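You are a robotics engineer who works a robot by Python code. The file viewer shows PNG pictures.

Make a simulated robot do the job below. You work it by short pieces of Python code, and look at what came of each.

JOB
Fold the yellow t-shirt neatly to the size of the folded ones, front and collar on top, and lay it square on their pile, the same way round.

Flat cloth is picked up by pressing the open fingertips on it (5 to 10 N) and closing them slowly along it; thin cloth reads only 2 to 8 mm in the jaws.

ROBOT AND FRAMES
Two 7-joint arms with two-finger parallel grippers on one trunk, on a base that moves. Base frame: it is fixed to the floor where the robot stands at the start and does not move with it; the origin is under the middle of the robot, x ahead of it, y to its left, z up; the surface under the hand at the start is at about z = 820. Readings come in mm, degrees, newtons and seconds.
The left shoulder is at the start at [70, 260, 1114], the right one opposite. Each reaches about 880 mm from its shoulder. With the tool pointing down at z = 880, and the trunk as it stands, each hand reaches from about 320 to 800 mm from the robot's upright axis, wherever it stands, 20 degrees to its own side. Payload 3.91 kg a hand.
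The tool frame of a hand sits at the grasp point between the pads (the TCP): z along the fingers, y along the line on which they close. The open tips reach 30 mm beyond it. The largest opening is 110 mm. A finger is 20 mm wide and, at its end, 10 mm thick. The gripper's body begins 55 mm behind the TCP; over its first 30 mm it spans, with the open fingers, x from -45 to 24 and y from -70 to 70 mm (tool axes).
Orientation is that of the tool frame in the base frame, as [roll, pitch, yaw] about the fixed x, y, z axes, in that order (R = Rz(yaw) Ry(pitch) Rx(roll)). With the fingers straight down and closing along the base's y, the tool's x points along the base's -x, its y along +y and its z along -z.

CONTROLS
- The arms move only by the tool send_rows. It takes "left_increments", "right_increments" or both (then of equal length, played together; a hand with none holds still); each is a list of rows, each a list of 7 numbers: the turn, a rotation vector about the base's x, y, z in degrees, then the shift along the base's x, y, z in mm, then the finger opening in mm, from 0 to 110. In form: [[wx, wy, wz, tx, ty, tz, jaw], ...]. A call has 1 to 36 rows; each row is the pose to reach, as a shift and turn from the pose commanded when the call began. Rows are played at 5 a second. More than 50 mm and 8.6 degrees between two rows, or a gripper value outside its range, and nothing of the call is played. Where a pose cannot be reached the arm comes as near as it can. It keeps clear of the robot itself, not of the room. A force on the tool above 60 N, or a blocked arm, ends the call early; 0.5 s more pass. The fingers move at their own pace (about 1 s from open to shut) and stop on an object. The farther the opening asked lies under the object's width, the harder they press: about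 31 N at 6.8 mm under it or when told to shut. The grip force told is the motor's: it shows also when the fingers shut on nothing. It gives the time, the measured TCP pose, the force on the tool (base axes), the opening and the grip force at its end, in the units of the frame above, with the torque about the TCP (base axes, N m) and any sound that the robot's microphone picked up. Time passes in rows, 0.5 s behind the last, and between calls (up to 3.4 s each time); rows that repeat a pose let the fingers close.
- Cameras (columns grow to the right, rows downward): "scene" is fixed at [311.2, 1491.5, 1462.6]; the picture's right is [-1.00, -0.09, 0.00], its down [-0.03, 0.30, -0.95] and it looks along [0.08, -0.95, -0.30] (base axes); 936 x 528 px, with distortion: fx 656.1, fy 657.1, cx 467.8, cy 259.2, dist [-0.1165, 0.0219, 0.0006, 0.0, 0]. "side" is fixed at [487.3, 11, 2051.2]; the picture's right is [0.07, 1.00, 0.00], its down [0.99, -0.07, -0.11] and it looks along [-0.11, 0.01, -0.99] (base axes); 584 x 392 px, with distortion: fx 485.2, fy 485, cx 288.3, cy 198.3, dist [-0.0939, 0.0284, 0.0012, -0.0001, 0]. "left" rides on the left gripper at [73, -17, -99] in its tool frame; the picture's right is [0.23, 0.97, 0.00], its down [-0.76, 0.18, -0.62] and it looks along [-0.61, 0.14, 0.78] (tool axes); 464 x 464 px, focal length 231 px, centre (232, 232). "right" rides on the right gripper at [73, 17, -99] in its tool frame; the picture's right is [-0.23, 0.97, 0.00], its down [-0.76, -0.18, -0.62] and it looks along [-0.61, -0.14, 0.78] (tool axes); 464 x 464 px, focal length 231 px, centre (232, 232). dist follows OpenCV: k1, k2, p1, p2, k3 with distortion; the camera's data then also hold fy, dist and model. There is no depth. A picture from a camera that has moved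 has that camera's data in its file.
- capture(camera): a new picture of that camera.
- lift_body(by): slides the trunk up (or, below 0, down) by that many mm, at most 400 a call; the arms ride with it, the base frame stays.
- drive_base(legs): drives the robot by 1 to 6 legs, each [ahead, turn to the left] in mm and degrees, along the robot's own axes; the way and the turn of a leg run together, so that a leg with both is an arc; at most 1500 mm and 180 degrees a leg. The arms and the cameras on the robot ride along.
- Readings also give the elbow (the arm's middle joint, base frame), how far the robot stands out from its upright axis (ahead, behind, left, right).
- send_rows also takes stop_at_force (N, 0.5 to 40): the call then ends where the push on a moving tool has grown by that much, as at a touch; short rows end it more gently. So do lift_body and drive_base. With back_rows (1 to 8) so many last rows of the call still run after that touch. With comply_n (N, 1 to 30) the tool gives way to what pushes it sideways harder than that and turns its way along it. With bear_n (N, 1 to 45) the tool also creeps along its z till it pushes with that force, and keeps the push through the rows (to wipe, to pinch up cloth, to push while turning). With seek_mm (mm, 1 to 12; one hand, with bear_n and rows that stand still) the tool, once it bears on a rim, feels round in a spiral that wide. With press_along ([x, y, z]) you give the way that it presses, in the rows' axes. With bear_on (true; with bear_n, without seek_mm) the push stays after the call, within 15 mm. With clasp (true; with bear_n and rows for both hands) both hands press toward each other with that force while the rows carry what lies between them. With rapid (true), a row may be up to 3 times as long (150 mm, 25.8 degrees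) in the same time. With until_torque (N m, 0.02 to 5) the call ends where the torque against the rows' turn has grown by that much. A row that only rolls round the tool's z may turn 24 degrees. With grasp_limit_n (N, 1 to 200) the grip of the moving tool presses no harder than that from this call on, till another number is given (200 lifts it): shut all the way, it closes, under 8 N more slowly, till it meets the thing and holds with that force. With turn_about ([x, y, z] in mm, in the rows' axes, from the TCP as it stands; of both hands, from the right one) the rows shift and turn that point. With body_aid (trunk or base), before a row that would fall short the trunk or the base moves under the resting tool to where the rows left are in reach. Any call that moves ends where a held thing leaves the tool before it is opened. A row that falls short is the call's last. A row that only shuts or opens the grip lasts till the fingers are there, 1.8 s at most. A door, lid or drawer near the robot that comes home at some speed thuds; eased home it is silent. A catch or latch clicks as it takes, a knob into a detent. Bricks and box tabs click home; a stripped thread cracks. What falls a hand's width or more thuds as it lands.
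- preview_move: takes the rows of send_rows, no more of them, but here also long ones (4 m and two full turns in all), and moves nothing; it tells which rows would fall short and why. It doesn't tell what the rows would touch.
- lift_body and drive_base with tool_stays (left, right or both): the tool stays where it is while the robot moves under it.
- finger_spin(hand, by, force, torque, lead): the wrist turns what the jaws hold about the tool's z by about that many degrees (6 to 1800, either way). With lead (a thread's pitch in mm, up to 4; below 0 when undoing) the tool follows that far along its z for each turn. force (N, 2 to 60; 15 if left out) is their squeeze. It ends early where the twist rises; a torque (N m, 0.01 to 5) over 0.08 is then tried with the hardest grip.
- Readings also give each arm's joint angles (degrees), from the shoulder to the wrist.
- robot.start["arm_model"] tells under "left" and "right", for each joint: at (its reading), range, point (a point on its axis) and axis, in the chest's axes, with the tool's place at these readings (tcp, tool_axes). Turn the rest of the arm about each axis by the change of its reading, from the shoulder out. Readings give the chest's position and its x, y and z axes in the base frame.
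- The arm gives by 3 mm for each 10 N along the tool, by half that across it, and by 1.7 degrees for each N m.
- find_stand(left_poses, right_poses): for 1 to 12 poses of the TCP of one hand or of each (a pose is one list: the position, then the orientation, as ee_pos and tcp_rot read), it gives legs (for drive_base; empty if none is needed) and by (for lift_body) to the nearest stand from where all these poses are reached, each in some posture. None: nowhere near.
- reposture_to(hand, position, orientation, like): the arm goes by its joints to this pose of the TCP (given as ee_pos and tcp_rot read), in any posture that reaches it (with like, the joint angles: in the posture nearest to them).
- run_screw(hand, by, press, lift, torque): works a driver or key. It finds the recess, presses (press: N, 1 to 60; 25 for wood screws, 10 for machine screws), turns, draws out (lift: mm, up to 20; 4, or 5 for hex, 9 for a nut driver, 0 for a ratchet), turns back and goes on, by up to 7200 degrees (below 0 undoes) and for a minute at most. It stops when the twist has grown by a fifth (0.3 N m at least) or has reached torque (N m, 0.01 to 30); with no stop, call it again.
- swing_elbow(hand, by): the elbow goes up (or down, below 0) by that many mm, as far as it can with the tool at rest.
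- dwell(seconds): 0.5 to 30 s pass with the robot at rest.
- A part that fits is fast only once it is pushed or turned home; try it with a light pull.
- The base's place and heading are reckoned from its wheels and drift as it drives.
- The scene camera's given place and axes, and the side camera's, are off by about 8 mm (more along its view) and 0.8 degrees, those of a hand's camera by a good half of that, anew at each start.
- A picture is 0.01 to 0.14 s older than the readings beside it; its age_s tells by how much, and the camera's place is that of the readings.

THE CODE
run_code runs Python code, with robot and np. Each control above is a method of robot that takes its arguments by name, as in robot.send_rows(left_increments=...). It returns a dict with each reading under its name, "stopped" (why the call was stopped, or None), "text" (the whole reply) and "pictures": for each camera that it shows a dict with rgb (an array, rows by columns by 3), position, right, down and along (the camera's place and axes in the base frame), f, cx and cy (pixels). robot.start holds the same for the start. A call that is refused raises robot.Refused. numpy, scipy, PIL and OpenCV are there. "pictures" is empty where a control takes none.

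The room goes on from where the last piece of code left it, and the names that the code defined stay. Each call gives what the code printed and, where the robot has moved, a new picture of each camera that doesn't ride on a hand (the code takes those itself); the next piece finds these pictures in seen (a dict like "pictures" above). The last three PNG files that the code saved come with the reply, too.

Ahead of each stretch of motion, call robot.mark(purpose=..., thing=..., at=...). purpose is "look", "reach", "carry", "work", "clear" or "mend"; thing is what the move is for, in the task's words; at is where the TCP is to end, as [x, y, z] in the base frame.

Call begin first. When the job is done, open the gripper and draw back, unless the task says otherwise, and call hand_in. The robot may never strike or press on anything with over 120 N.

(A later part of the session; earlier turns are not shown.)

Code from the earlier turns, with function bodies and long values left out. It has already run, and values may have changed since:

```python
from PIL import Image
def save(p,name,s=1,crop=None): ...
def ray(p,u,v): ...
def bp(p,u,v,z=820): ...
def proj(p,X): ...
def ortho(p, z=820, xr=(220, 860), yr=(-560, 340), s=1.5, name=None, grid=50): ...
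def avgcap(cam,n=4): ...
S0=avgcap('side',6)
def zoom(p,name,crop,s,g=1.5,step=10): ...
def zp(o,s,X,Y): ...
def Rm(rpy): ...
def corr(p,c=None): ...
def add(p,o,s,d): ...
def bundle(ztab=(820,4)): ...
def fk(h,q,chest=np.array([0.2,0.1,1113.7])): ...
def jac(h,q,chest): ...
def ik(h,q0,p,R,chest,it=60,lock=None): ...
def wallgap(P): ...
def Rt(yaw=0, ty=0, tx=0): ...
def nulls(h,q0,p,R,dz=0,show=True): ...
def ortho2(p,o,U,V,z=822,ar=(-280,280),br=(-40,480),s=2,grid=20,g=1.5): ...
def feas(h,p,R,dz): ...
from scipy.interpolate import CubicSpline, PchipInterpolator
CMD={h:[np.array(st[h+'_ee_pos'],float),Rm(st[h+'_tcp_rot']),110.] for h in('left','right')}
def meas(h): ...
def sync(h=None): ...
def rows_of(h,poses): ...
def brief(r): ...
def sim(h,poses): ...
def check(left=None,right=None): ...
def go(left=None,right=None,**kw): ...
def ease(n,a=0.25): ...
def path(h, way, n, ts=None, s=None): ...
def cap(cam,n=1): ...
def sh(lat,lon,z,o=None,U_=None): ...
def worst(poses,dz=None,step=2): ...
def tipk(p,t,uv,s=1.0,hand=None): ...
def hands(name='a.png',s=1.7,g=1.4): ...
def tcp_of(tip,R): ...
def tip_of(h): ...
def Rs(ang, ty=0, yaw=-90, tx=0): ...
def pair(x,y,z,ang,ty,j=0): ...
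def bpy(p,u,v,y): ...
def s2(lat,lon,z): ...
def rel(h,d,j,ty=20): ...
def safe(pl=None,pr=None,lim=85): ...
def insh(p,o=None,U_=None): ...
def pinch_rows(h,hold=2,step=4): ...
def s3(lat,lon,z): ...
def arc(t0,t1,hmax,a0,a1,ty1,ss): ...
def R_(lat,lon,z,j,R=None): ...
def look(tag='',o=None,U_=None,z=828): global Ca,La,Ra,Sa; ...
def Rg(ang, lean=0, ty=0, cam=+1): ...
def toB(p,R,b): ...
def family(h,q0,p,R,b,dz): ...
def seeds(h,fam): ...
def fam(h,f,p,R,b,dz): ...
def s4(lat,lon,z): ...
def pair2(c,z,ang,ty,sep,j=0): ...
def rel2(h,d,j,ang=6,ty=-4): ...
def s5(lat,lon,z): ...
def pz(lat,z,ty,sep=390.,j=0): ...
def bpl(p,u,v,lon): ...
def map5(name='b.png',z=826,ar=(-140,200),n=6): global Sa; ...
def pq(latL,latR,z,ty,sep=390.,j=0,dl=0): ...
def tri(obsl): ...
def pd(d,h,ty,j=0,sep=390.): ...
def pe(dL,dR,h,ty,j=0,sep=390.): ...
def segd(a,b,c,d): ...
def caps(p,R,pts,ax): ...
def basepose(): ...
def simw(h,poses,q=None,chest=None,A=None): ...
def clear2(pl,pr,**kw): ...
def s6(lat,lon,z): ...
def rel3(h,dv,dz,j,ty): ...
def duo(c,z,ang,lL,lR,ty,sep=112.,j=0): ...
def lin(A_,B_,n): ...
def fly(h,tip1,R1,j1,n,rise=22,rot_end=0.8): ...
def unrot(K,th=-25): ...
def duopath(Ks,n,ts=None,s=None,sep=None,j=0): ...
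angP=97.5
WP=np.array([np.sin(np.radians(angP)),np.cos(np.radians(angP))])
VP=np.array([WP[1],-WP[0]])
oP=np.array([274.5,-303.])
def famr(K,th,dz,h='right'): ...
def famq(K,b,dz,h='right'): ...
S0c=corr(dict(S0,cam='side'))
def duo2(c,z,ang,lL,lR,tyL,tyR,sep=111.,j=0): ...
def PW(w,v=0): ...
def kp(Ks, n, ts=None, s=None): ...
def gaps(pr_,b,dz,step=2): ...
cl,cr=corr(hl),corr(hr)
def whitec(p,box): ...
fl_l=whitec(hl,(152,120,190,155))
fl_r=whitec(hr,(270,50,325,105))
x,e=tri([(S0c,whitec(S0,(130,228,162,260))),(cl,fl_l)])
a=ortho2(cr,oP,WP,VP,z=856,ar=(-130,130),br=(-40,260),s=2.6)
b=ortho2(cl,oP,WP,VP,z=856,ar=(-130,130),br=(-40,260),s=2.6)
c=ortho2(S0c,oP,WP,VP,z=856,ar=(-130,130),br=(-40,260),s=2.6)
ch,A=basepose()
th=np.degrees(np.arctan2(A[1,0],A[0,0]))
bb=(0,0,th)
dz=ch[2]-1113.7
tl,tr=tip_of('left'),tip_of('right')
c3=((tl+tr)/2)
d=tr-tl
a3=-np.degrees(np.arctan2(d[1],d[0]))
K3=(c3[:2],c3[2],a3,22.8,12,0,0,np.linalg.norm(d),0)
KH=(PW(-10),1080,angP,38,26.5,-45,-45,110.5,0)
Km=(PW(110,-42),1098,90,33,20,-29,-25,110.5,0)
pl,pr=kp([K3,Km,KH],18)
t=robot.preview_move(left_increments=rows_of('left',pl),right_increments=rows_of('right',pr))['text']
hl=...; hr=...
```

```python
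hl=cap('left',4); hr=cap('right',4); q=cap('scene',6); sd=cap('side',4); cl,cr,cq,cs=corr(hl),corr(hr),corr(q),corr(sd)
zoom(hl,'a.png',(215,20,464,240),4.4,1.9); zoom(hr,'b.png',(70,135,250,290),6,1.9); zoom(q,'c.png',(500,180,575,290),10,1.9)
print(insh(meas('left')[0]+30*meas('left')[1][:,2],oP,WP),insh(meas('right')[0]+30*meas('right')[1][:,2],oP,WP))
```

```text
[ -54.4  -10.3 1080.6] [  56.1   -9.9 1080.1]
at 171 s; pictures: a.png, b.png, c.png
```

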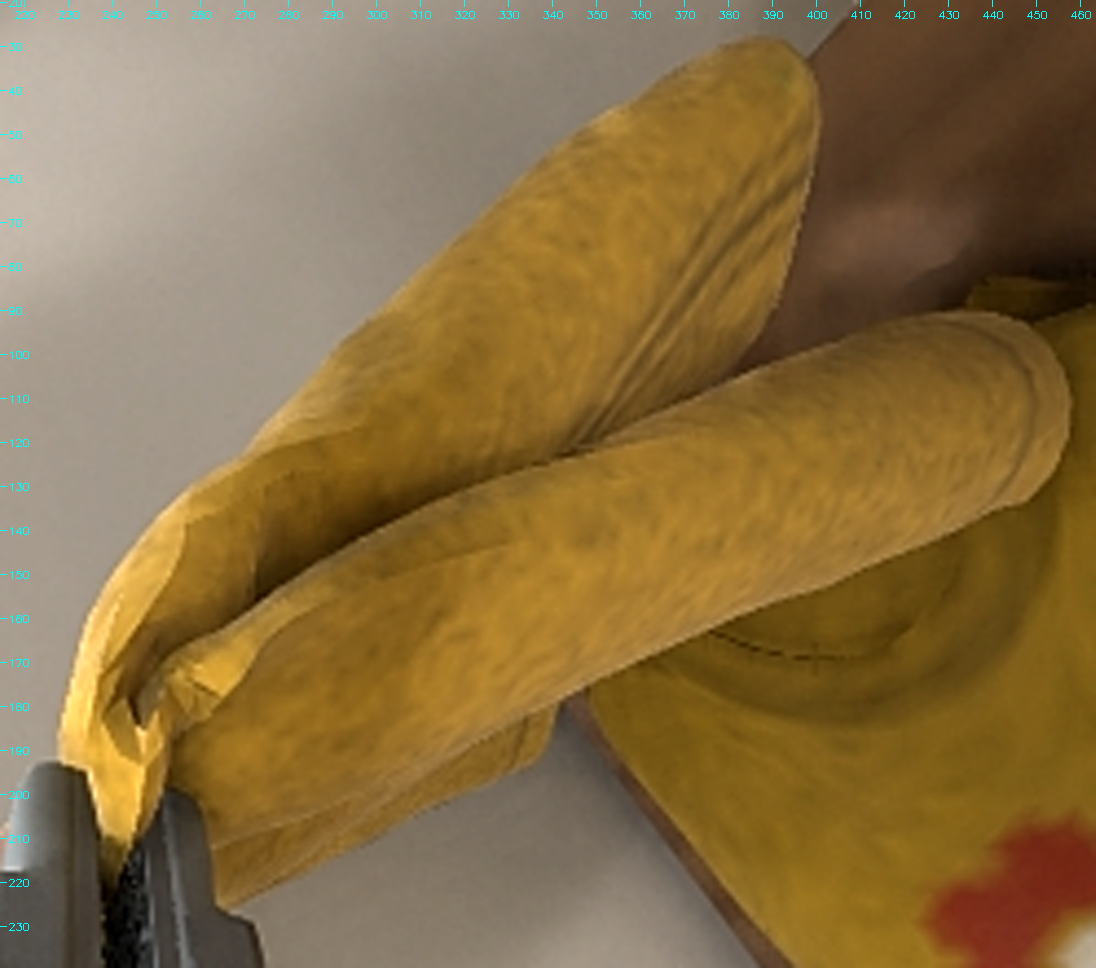

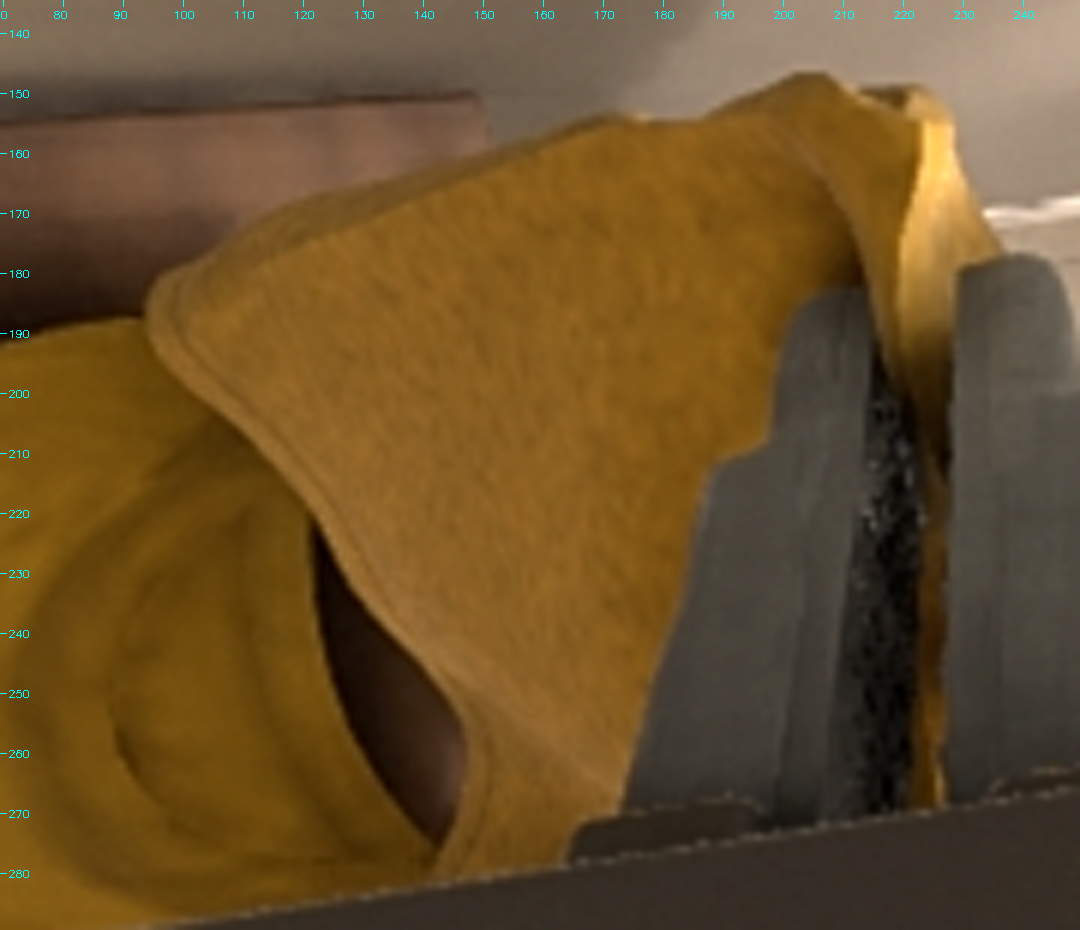

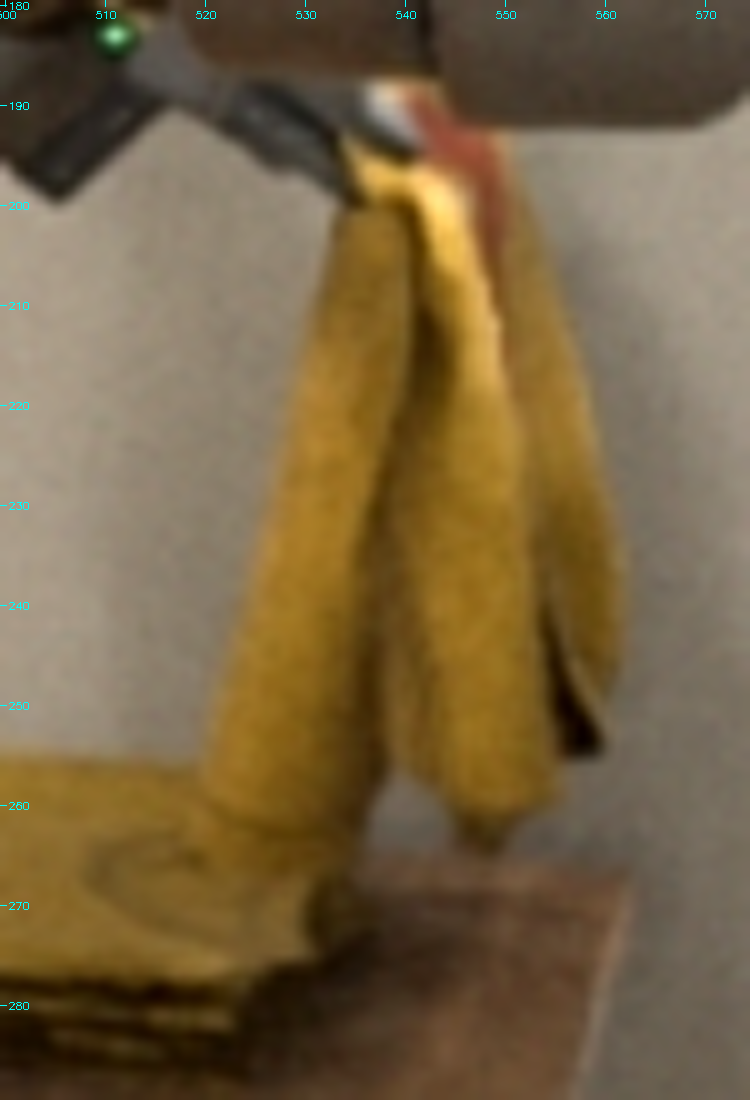

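```python
for nm,obs in dict(hem_far=[(cl,(337,192)),(cr,(94,187))],hem_near=[(cl,(457,118)),(cq,(523,267))],hem_near_b=[(cl,(440,90)),(cq,(532,265))],hem_near_f=[(cl,(447,133)),(cq,(519.5,264))],sh_near=[(cl,(392,28)),(cq,(553,260))],tipL=[(cl,(257,199)),(cq,(535,200))]).items():
    x,e=tri(obs); print(nm,insh(x,oP,WP),e)
for z in(880,890,900):
    print(z,[insh(bp(cr,*uv,z=z),oP,WP)[:2] for uv in((94,187),(102,179),(120,218),(146,252),(142,281))],[insh(bp(cl,*uv,z=z),oP,WP)[:2] for uv in((447,133),(457,115),(440,90))])
for lat in(-100,-50,50): 
    rr=ray(cq,548,264.5) if lat<0 else ray(cq,559,255); P0=cq['position']; t=(lat-(P0[:2]-oP)@VP)/(rr[:2]@VP); print(lat,insh(P0+t*rr,oP,WP))
```

```text
hem_far [ 88.3  31.6 890.1] [0.2, 0.2]
hem_near [-61.5  27.8 876.1] [3.8, 3.8]
hem_near_b [-69.8   1.1 886.3] [3.0, 3.0]
hem_near_f [-52.8  36.5 881.3] [1.3, 1.3]
sh_near [-82.2 -57.  908.1] [3.2, 3.2]
tipL [ -68.7   -4.9 1070.8] [1.5, 1.5]
880 [array([89. , 30.2]), array([96.8, 19.3]), array([46.8, 12.7]), array([-5.8, -6.3]), array([-42.1,   9.3])] [array([-52.2,  37.9]), array([-65.3,  29. ]), array([-67.2,   4. ])]
890 [array([88.2, 31.8]), array([95.8, 21.2]), array([47.3, 14.8]), array([-3.6, -3.6]), array([-38.8,  11.6])] [array([-58. ,  36.8]), array([-70.5,  28.3]), array([-72.3,   4.2])]
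900 [array([87.4, 33.4]), array([94.8, 23.1]), array([47.8, 17. ]), array([-1.5, -0.8]), array([-35.5,  13.8])] [array([-63.7,  35.7]), array([-75.7,  27.6]), array([-77.5,   4.5])]
-100 [-100.   -48.6  901.6]
-50 [-50.  -44.1 884.9]
50 [ 50.  -66.1 883.1]
at 171 s; pictures: none, as the robot has not moved
```

```python
ch,A=basepose(); dz=ch[2]-1113.7
for (w,z) in((-40,1046),(42,1038),(92,1006),(142,962),(184,910),(203,874),(215,885),(235,920)):
    print((w,z))
    for lean in(19,23,27):
        print('   ',lean,[(ty,famq((PW(w),z,angP,lean+11,lean,ty),bb,dz)) for ty in ((-44,-48,-52) if w<0 else (-32,-37,-42) if w<60 else (-26,-31,-36) if w<100 else (-20,-24,-28) if w<150 else (-15,-18,-21) if w<210 else (-6,-10,-14,-18))])
```

```text
(-40, 1046)
    19 [(-44, (43, 8)), (-48, (59, 7)), (-52, (79, 5))]
    23 [(-44, (62, 8)), (-48, (78, 6)), (-52, (97, 5))]
    27 [(-44, (82, 7)), (-48, (97, 6)), (-52, (115, 5))]
(42, 1038)
    19 [(-32, (60, 7)), (-37, (84, 6)), (-42, (112, 3))]
    23 [(-32, (80, 7)), (-37, (102, 5)), (-42, (129, 2))]
    27 [(-32, (99, 6)), (-37, (120, 5)), (-42, (146, 2))]
(92, 1006)
    19 [(-26, (69, 7)), (-31, (96, 5)), (-36, (125, 2))]
    23 [(-26, (88, 7)), (-31, (114, 4)), (-36, (142, 1))]
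    27 [(-26, (108, 6)), (-31, (131, 4)), (-36, (158, 1))]
(142, 962)
    19 [(-20, (79, 7)), (-24, (101, 5)), (-28, (127, 3))]
    23 [(-20, (98, 6)), (-24, (119, 5)), (-28, (143, 2))]
    27 [(-20, (117, 5)), (-24, (137, 4)), (-28, (159, 1))]
(184, 910)
    19 [(-15, (92, 8)), (-18, (111, 6)), (-21, (133, 4))]
    23 [(-15, (110, 7)), (-18, (128, 5)), (-21, (149, 3))]
    27 [(-15, (129, 5)), (-18, (146, 4)), (-21, (166, 1))]
(203, 874)
    19 [(-15, (120, 7)), (-18, (146, 4)), (-21, None)]
    23 [(-15, (138, 6)), (-18, (162, 3)), (-21, None)]
    27 [(-15, (156, 4)), (-18, (179, 1)), (-21, None)]
(215, 885)
    19 [(-6, (74, 11)), (-10, (98, 9)), (-14, (128, 7)), (-18, (166, 2))]
    23 [(-6, (93, 9)), (-10, (117, 8)), (-14, (146, 5)), (-18, None)]
    27 [(-6, (114, 8)), (-10, (136, 6)), (-14, (164, 3)), (-18, None)]
(235, 920)
    19 [(-6, (93, 10)), (-10, (122, 7)), (-14, (157, 4)), (-18, None)]
    23 [(-6, (112, 8)), (-10, (139, 6)), (-14, (174, 2)), (-18, None)]
    27 [(-6, (132, 7)), (-10, (158, 4)), (-14, None), (-18, None)]
at 171 s; pictures: none, as the robot has not moved
```

```python
print(insh(tip_of('left'),oP,WP),insh(tip_of('right'),oP,WP),CMD['left'][2],CMD['right'][2])
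KB0=(PW(-27),1072,angP,39,27.5,-49,-49,110.5,0)
KB=(PW(-36),1048,angP,39.5,28,-51,-51,110.5,0)
LAY=[KB,(PW(42),1038,angP,37.5,26,-41,-39,110.5,0),(PW(92),1006,angP,35.5,24,-37,-32,110.5,0),(PW(142),962,angP,33.5,22,-34,-26,111,0),(PW(184),910,angP,31.5,20,-31,-20,111,0),(PW(203),875,angP,29.5,18,-29,-17.5,111,0)]
l1,r1=kp([KH,KB0,KB],7); l2,r2=kp(LAY,20)
qL,qR=clear2(l1,r1); print(gaps(r1,bb,dz))
qL,qR=clear2(l2,r2,ql=qL,qr=qR); print(gaps(r2,bb,dz))
print(robot.preview_move(left_increments=rows_of('left',l1+l2),right_increments=rows_of('right',r1+r2))['text'])
q=cap('scene',3); zoom(q,'c.png',(430,130,630,320),5,1.6)
```

```text
[ -55.3  -10.  1080. ] [  55.2  -10.  1080. ] 0.0 0.0
arm-arm (4, 1, 'j6', 'fore') wall (57, 0, 'elbow') ik 0 0 
 qL [ 80.  16. -88. 116. -35.  11. 136.] qR [ 121.  -10. -144.  109.  -73.   57.   52.]
[(121, 5), (124, 5), (122, 5), (120, 5), (120, 5)]
arm-arm (6, 3, 'j6', 'j5') wall (47, 19, 'cam') ik 0 0 
 qL [  84.    3. -112.   60.  -40.   37.   93.] qR [  95.  -12. -147.   52.  -72.   38.   41.]
[(121, 5), (124, 4), (127, 4), (127, 4), (124, 4), (125, 4), (127, 4), (128, 4), (131, 5), (136, 5), (137, 5)]
every row is in reach
at 171 s; pictures: scene, side, c.png
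```

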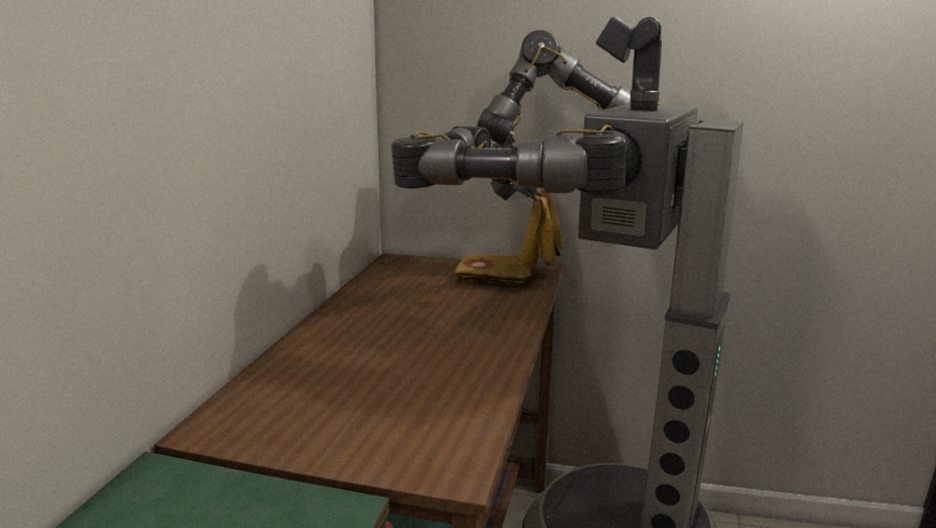

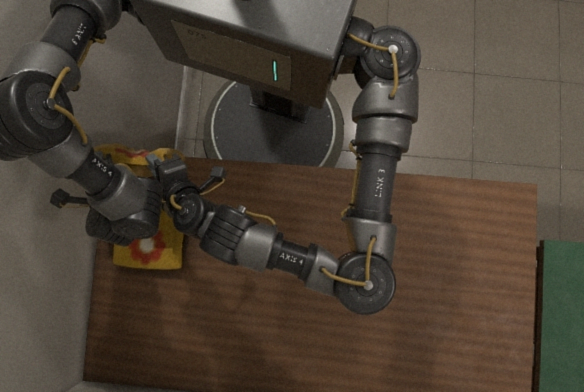

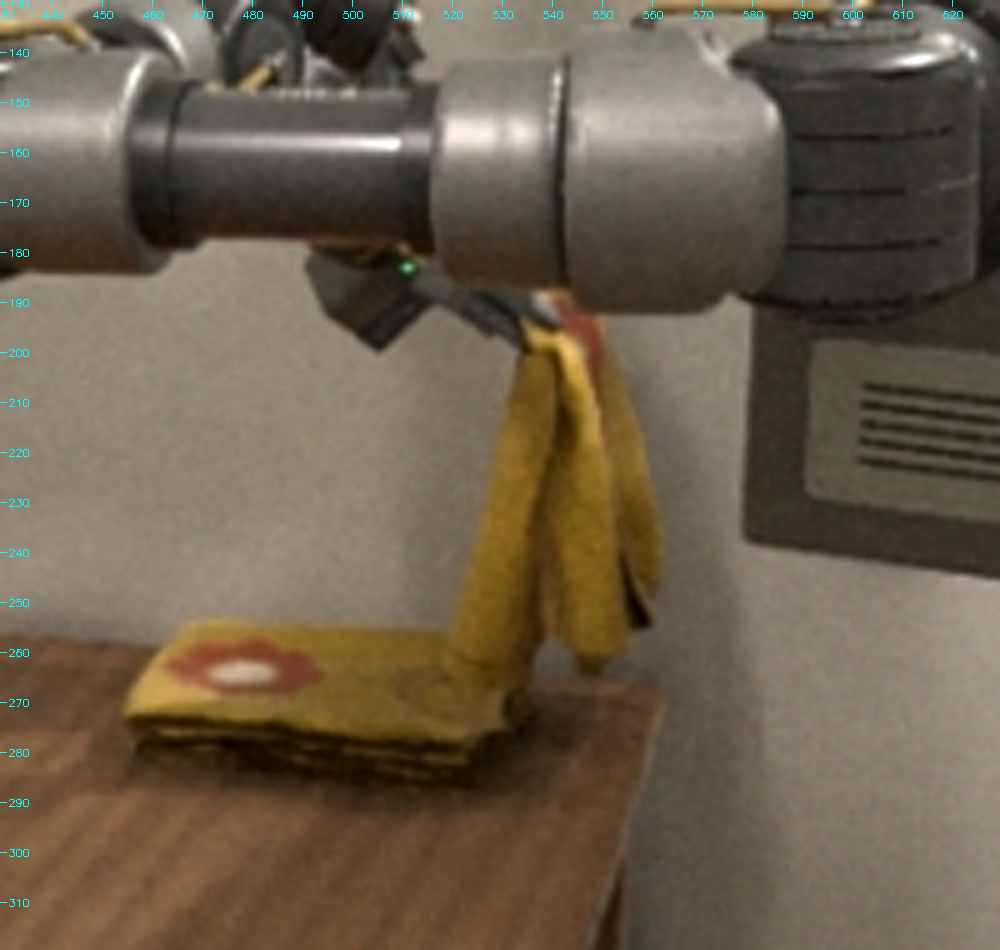

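```python
KB0=(PW(-27,-2),1072,angP,39,27.5,-49,-49,110.5,0)
KB=(PW(-36,-3),1048,angP,39.5,28,-51,-51,110.5,0)
l1,r1=kp([KH,KB0,KB],7)
robot.mark(purpose='carry',thing='yellow t-shirt',at=[float(x) for x in duo2(*LAY[-1])[1][0]])
r=go(l1,r1)
hl=cap('left',4); hr=cap('right',4); q=cap('scene',6); cl,cr,cq=corr(hl),corr(hr),corr(q)
zoom(hl,'a.png',(215,20,464,240),4.4,1.9); zoom(hr,'b.png',(30,135,250,300),5,1.9); zoom(q,'c.png',(490,185,585,300),9,1.9)
```

```text
t 172.9 stopped: None
  left [266.8, -224.8, 1062.4] [-122.1, 23.6, 115.3] F [-0.8, 0.5, -0.2] open 4.7 g 30.7 q [ 80.  17. -88. 117. -36.  11. 136.] elb [533.0, 145.0, 1186.0]
  right [254.2, -339.7, 1064.1] [125.6, -17.0, -75.0] F [-0.1, 0.6, -0.5] open 6.2 g 10.4 q [ 120.  -10. -143.  108.  -74.   57.   52.] elb [303.0, -316.0, 1415.0]
  gap 144 chest [0.4, -0.1, 1250.4] out [520.0, 280.0, 400.0, 330.0]
   left joints allow a turn about the tool's z of : [170.0, -40.0]
   right joints allow a turn about the tool's z of : [120.0, -220.0]
at 174 s; pictures: scene, side, a.png, b.png, c.png
```

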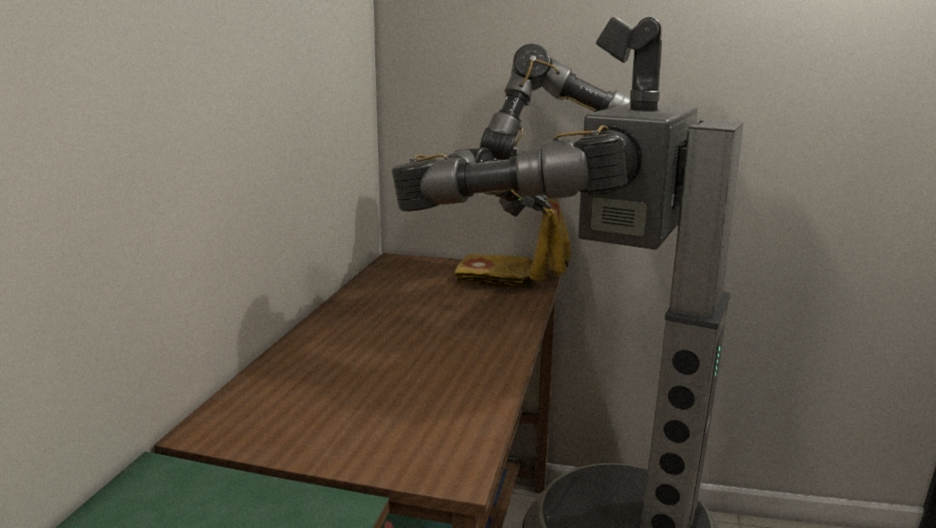

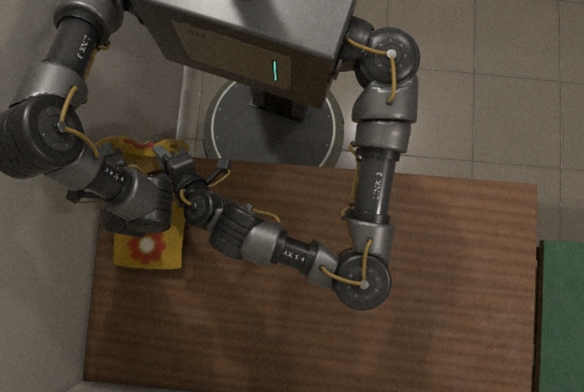

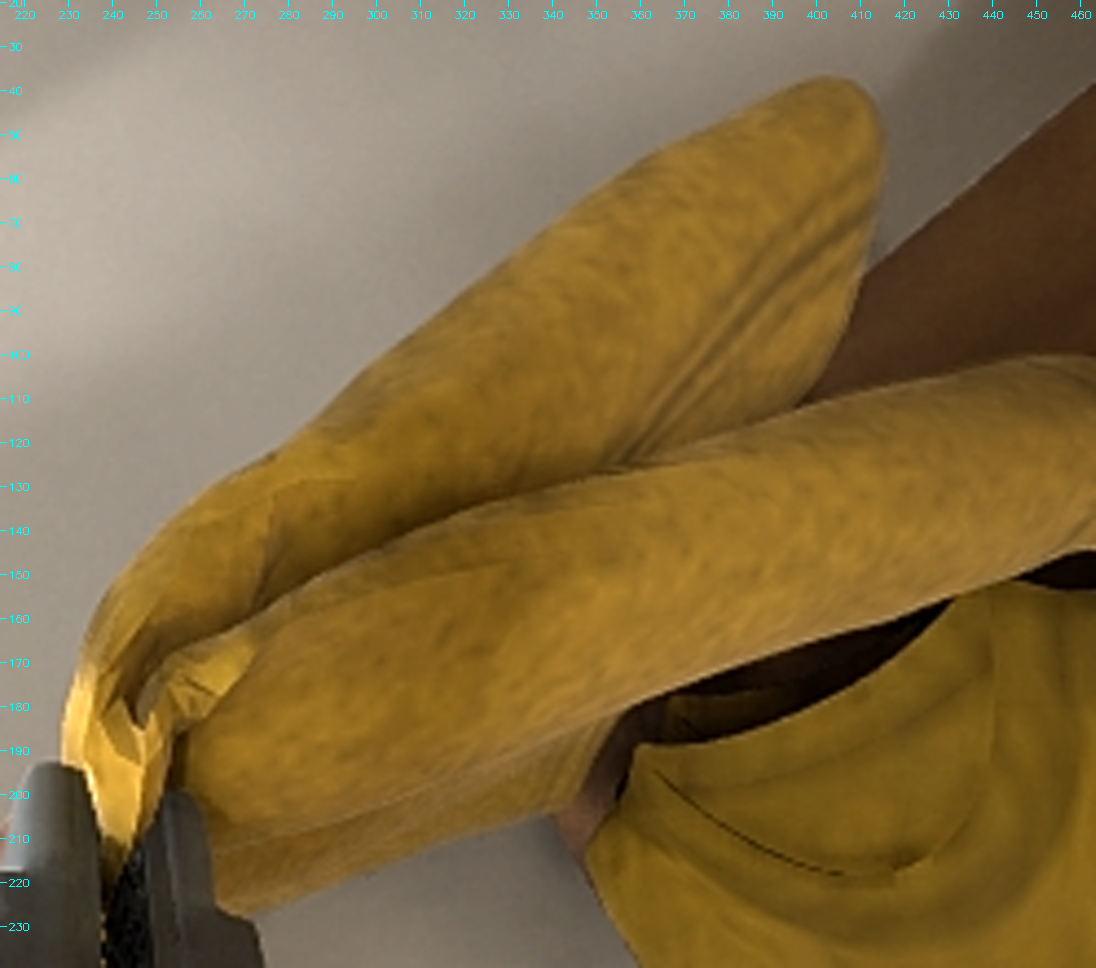

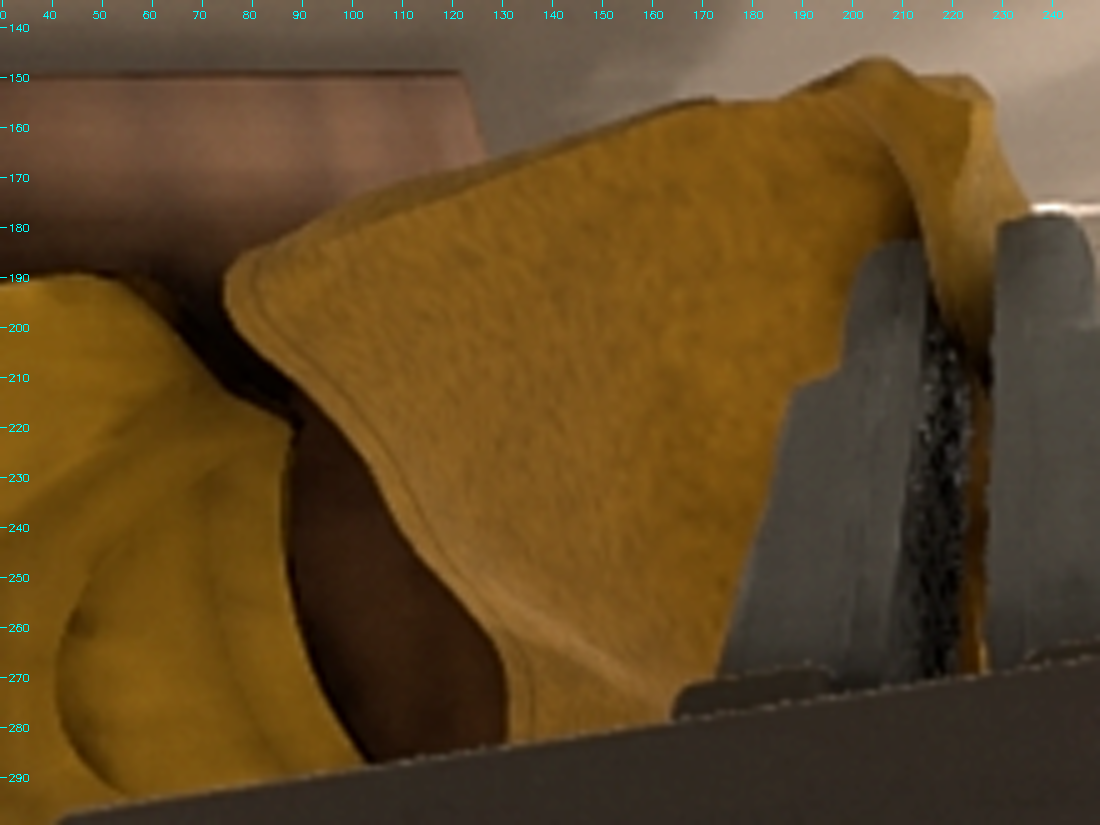

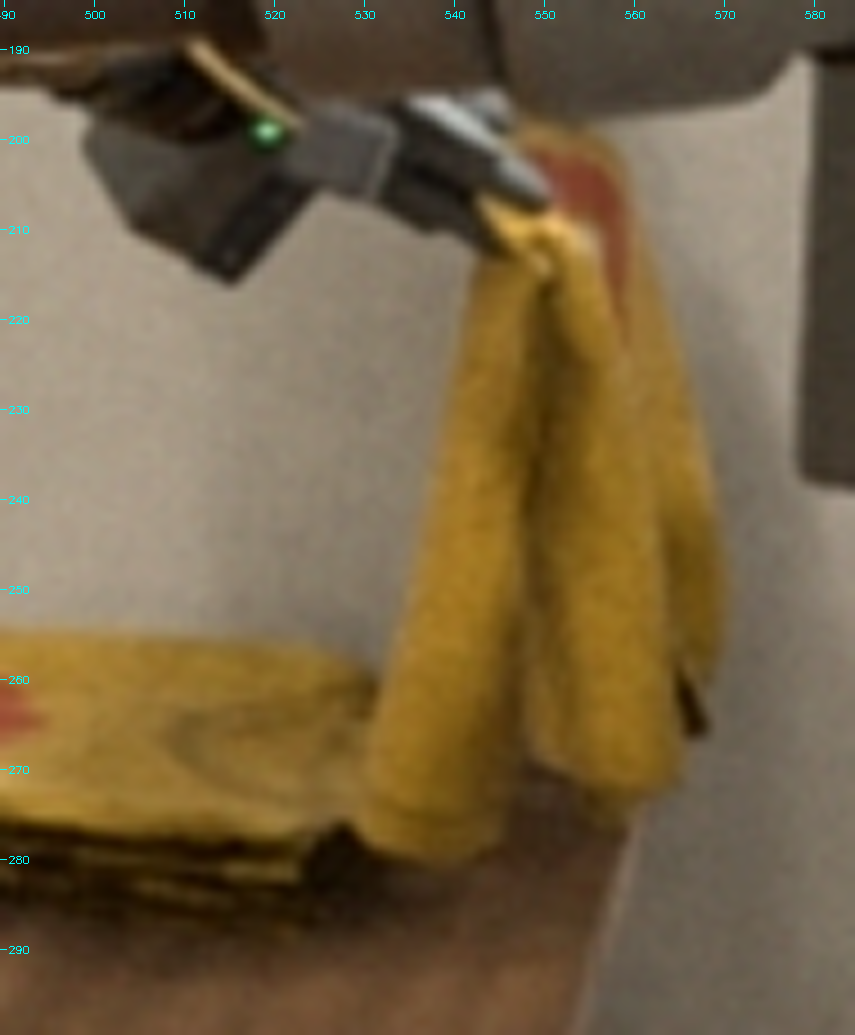

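```python
for nm,obs in dict(hem_far=[(cl,(342,203)),(cr,(75,194))],pile_tipR=[(cl,(359,189)),(cr,(88.5,220))],pile_neck=[(cl,(418,221)),(cr,(42,272))],hem_near=[(cl,(468,142)),(cq,(529.5,277))]).items():
    x,e=tri(obs); print(nm,insh(x,oP,WP),e)
def onlat(p,uv,lat):
    rr=ray(p,*uv); P0=p['position']; t=(lat-(P0[:2]-oP)@VP)/(rr[:2]@VP); return insh(P0+t*rr,oP,WP)
print('pile left shoulder top',onlat(cq,(521,277),-88),'left edge',onlat(cq,(500,276),-88),onlat(cq,(458,272),-86),'right edge',onlat(cq,(524,256.5),90),onlat(cq,(470,254),85))
print('hem near',onlat(cq,(537,280),-72))
```

```text
hem_far [ 82.7   6.1 861.9] [1.1, 1.1]
pile_tipR [ 5.280e+01 -5.000e-01  8.528e+02] [0.9, 0.9]
pile_neck [  9.8  57.3 851. ] [3.2, 3.2]
hem_near [-65.1   4.8 849.5] [0.3, 0.3]
pile left shoulder top [-88.   25.2 855.8] left edge [-88.   83.9 854. ] [-86.  204.  855.7] right edge [ 90.   41.5 858.1] [ 85.  206.9 855.6]
hem near [-72.  -17.5 844.8]
at 174 s; pictures: none, as the robot has not moved
```

```python
def kp2(Ks,n,ts=None,s=None):
    # as kp, with a last entry: how much higher the left hand is than the right
    X=np.array([[*K[0],*K[1:]] for K in Ks],float)
    if ts is None:
        d=np.r_[0,np.cumsum(np.linalg.norm(np.diff(X[:,:3],axis=0),axis=1)+1.5*np.abs(np.diff(X[:,3]))+1e-3)]; ts=d/d[-1]
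    f=PchipInterpolator(ts,X); s=ease(n) if s is None else s; L_=[];R_=[]
    for x in f(np.clip(s,0,1)):
        a,b=duo2(x[:2],*x[2:-1]); u=np.array([0,0,x[-1]/2]); L_.append((a[0]+u,a[1],a[2])); R_.append((b[0]-u,b[1],b[2]))
    return L_,R_
LAY=[KB+(0,),(PW(-25,-3),1038,angP,39,27.7,-50,-49.5,110.5,0,4),(PW(42,-2),1031,angP,37.5,26,-41,-39,110.5,0,4),(PW(92,-1),1002,angP,35.5,24,-37,-32,110.5,0,2),(PW(135,0),966,angP,33.7,22.3,-34.5,-27,111,0,0)]
l2,r2=kp2(LAY,16)
clear2(l2,r2); g_=gaps(r2,bb,dz); print(g_)
t=robot.preview_move(left_increments=rows_of('left',l2),right_increments=rows_of('right',r2))['text']; print(t)
if t.startswith('every') and min(x[0] for x in g_ if x)>110:
    r=go(l2,r2)
    hl=cap('left',4); hr=cap('right',4); q=cap('scene',6); cl,cr,cq=corr(hl),corr(hr),corr(q)
    hands('b.png',g=1.7); zoom(q,'c.png',(445,195,585,300),7.5,1.9)
    sd=cap('side',3); Image.fromarray(ortho2(corr(sd),oP,WP,VP,z=865,ar=(-150,150),br=(-100,280),s=2.6)).save('a.png')
```

```text
arm-arm (4, 2, 'j6', 'fore') wall (55, 12, 'elbow') ik 0 0 
 qL [  87.   13. -100.   85.  -42.   28.  107.] qR [ 109.  -11. -147.   75.  -74.   46.   46.]
[(122, 5), (123, 4), (126, 4), (127, 4), (125, 4), (124, 4), (124, 4), (126, 4), (126, 4)]
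every row is in reach
t 177.9 stopped: None
  left [431.9, -251.4, 987.0] [-140.6, 27.1, 103.3] F [-1.0, 0.5, -0.3] open 4.7 g 30.6 q [  87.   13. -100.   85.  -42.   28.  107.] elb [531.0, 117.0, 1225.0]
  right [414.7, -366.0, 990.6] [151.1, -19.7, -87.1] F [0.2, 0.5, -0.2] open 6.2 g 10.1 q [ 110.  -11. -148.   75.  -73.   46.   47.] elb [327.0, -321.0, 1348.0]
  gap 142 chest [0.3, 0.0, 1250.4] out [640.0, 280.0, 380.0, 330.0]
   left joints allow a turn about the tool's z of : [180.0, -80.0]
   right joints allow a turn about the tool's z of : [130.0, -210.0]
at 178 s; pictures: scene, side, b.png, c.png, a.png
```

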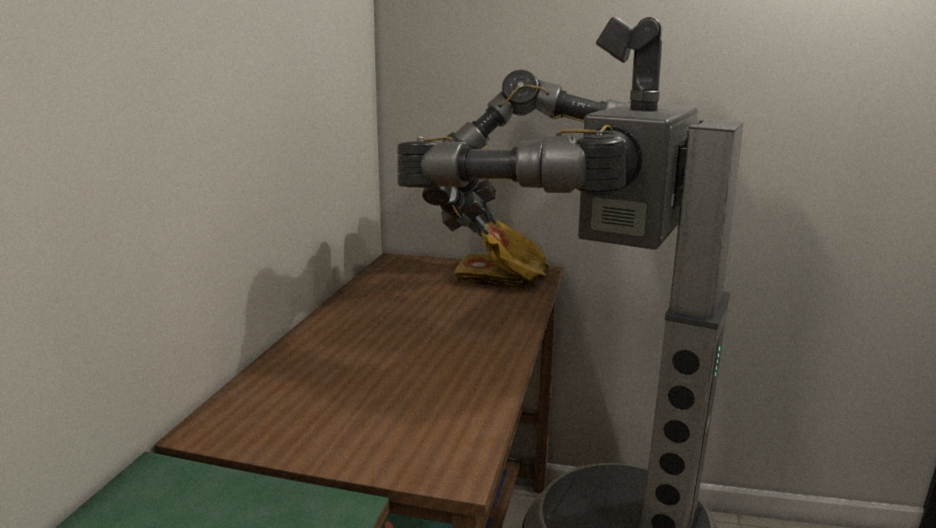

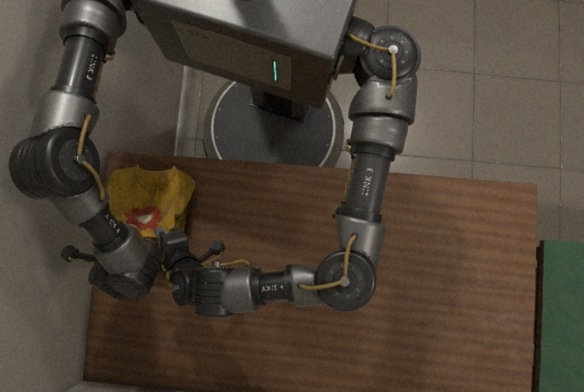

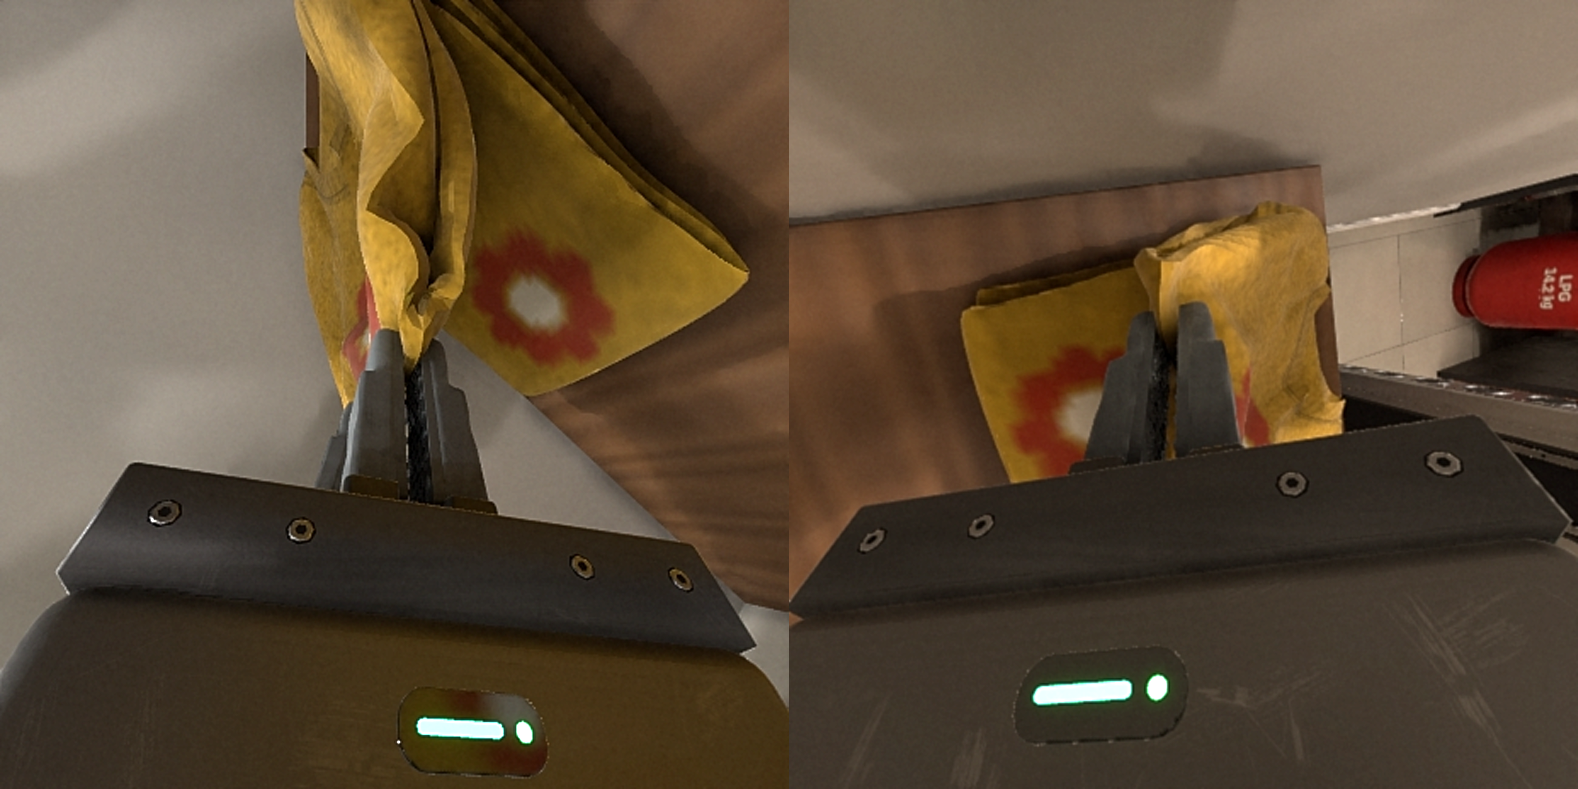

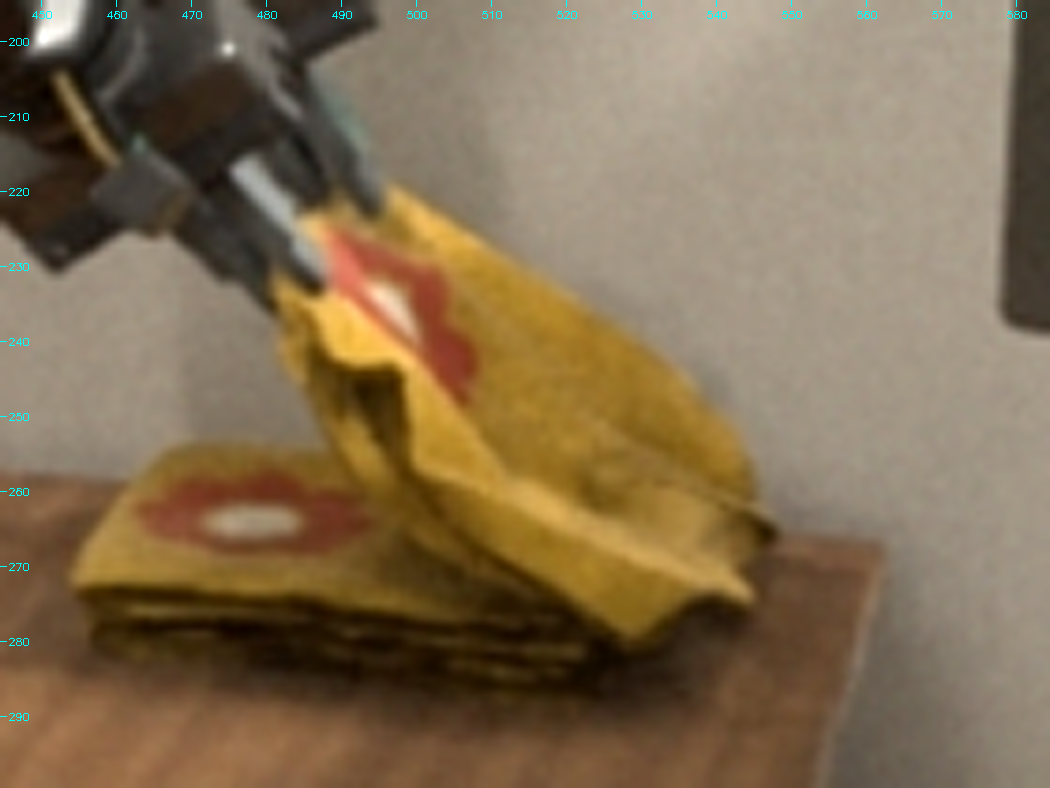

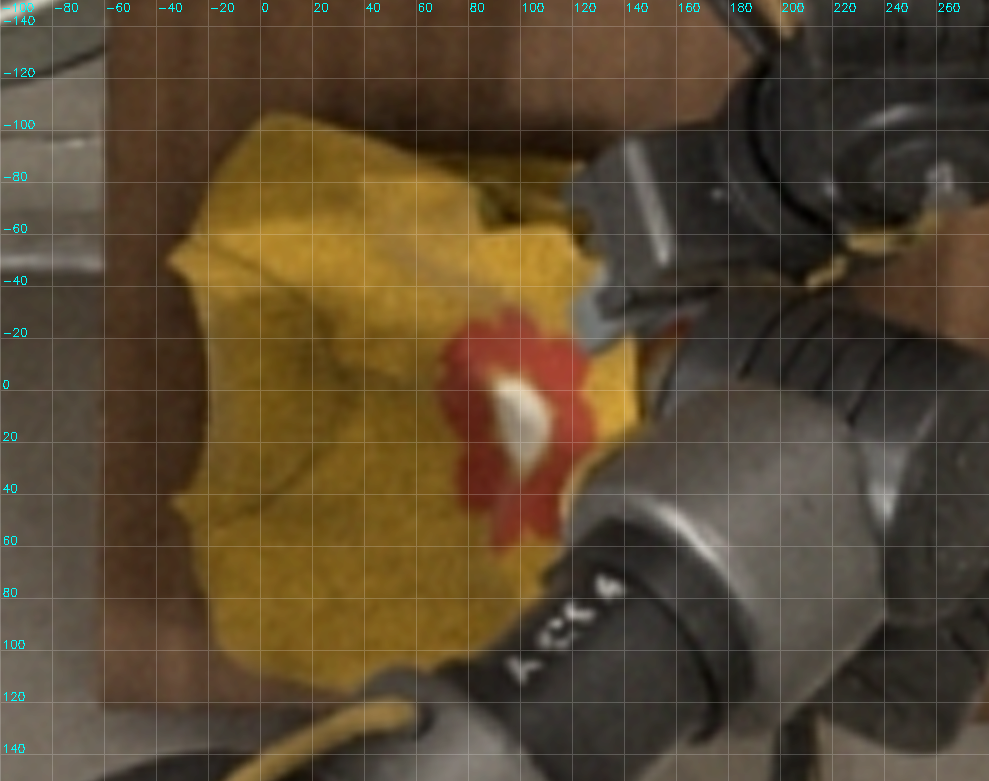

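```python
sd=cap('side',6); cs=corr(sd)
zoom(hl,'a.png',(160,0,330,240),4.5,1.7); zoom(hr,'b.png',(170,100,345,270),6,1.7); zoom(sd,'c.png',(90,150,210,260),9,1.8)
```

```text
at 178 s; pictures: a.png, b.png, c.png
```

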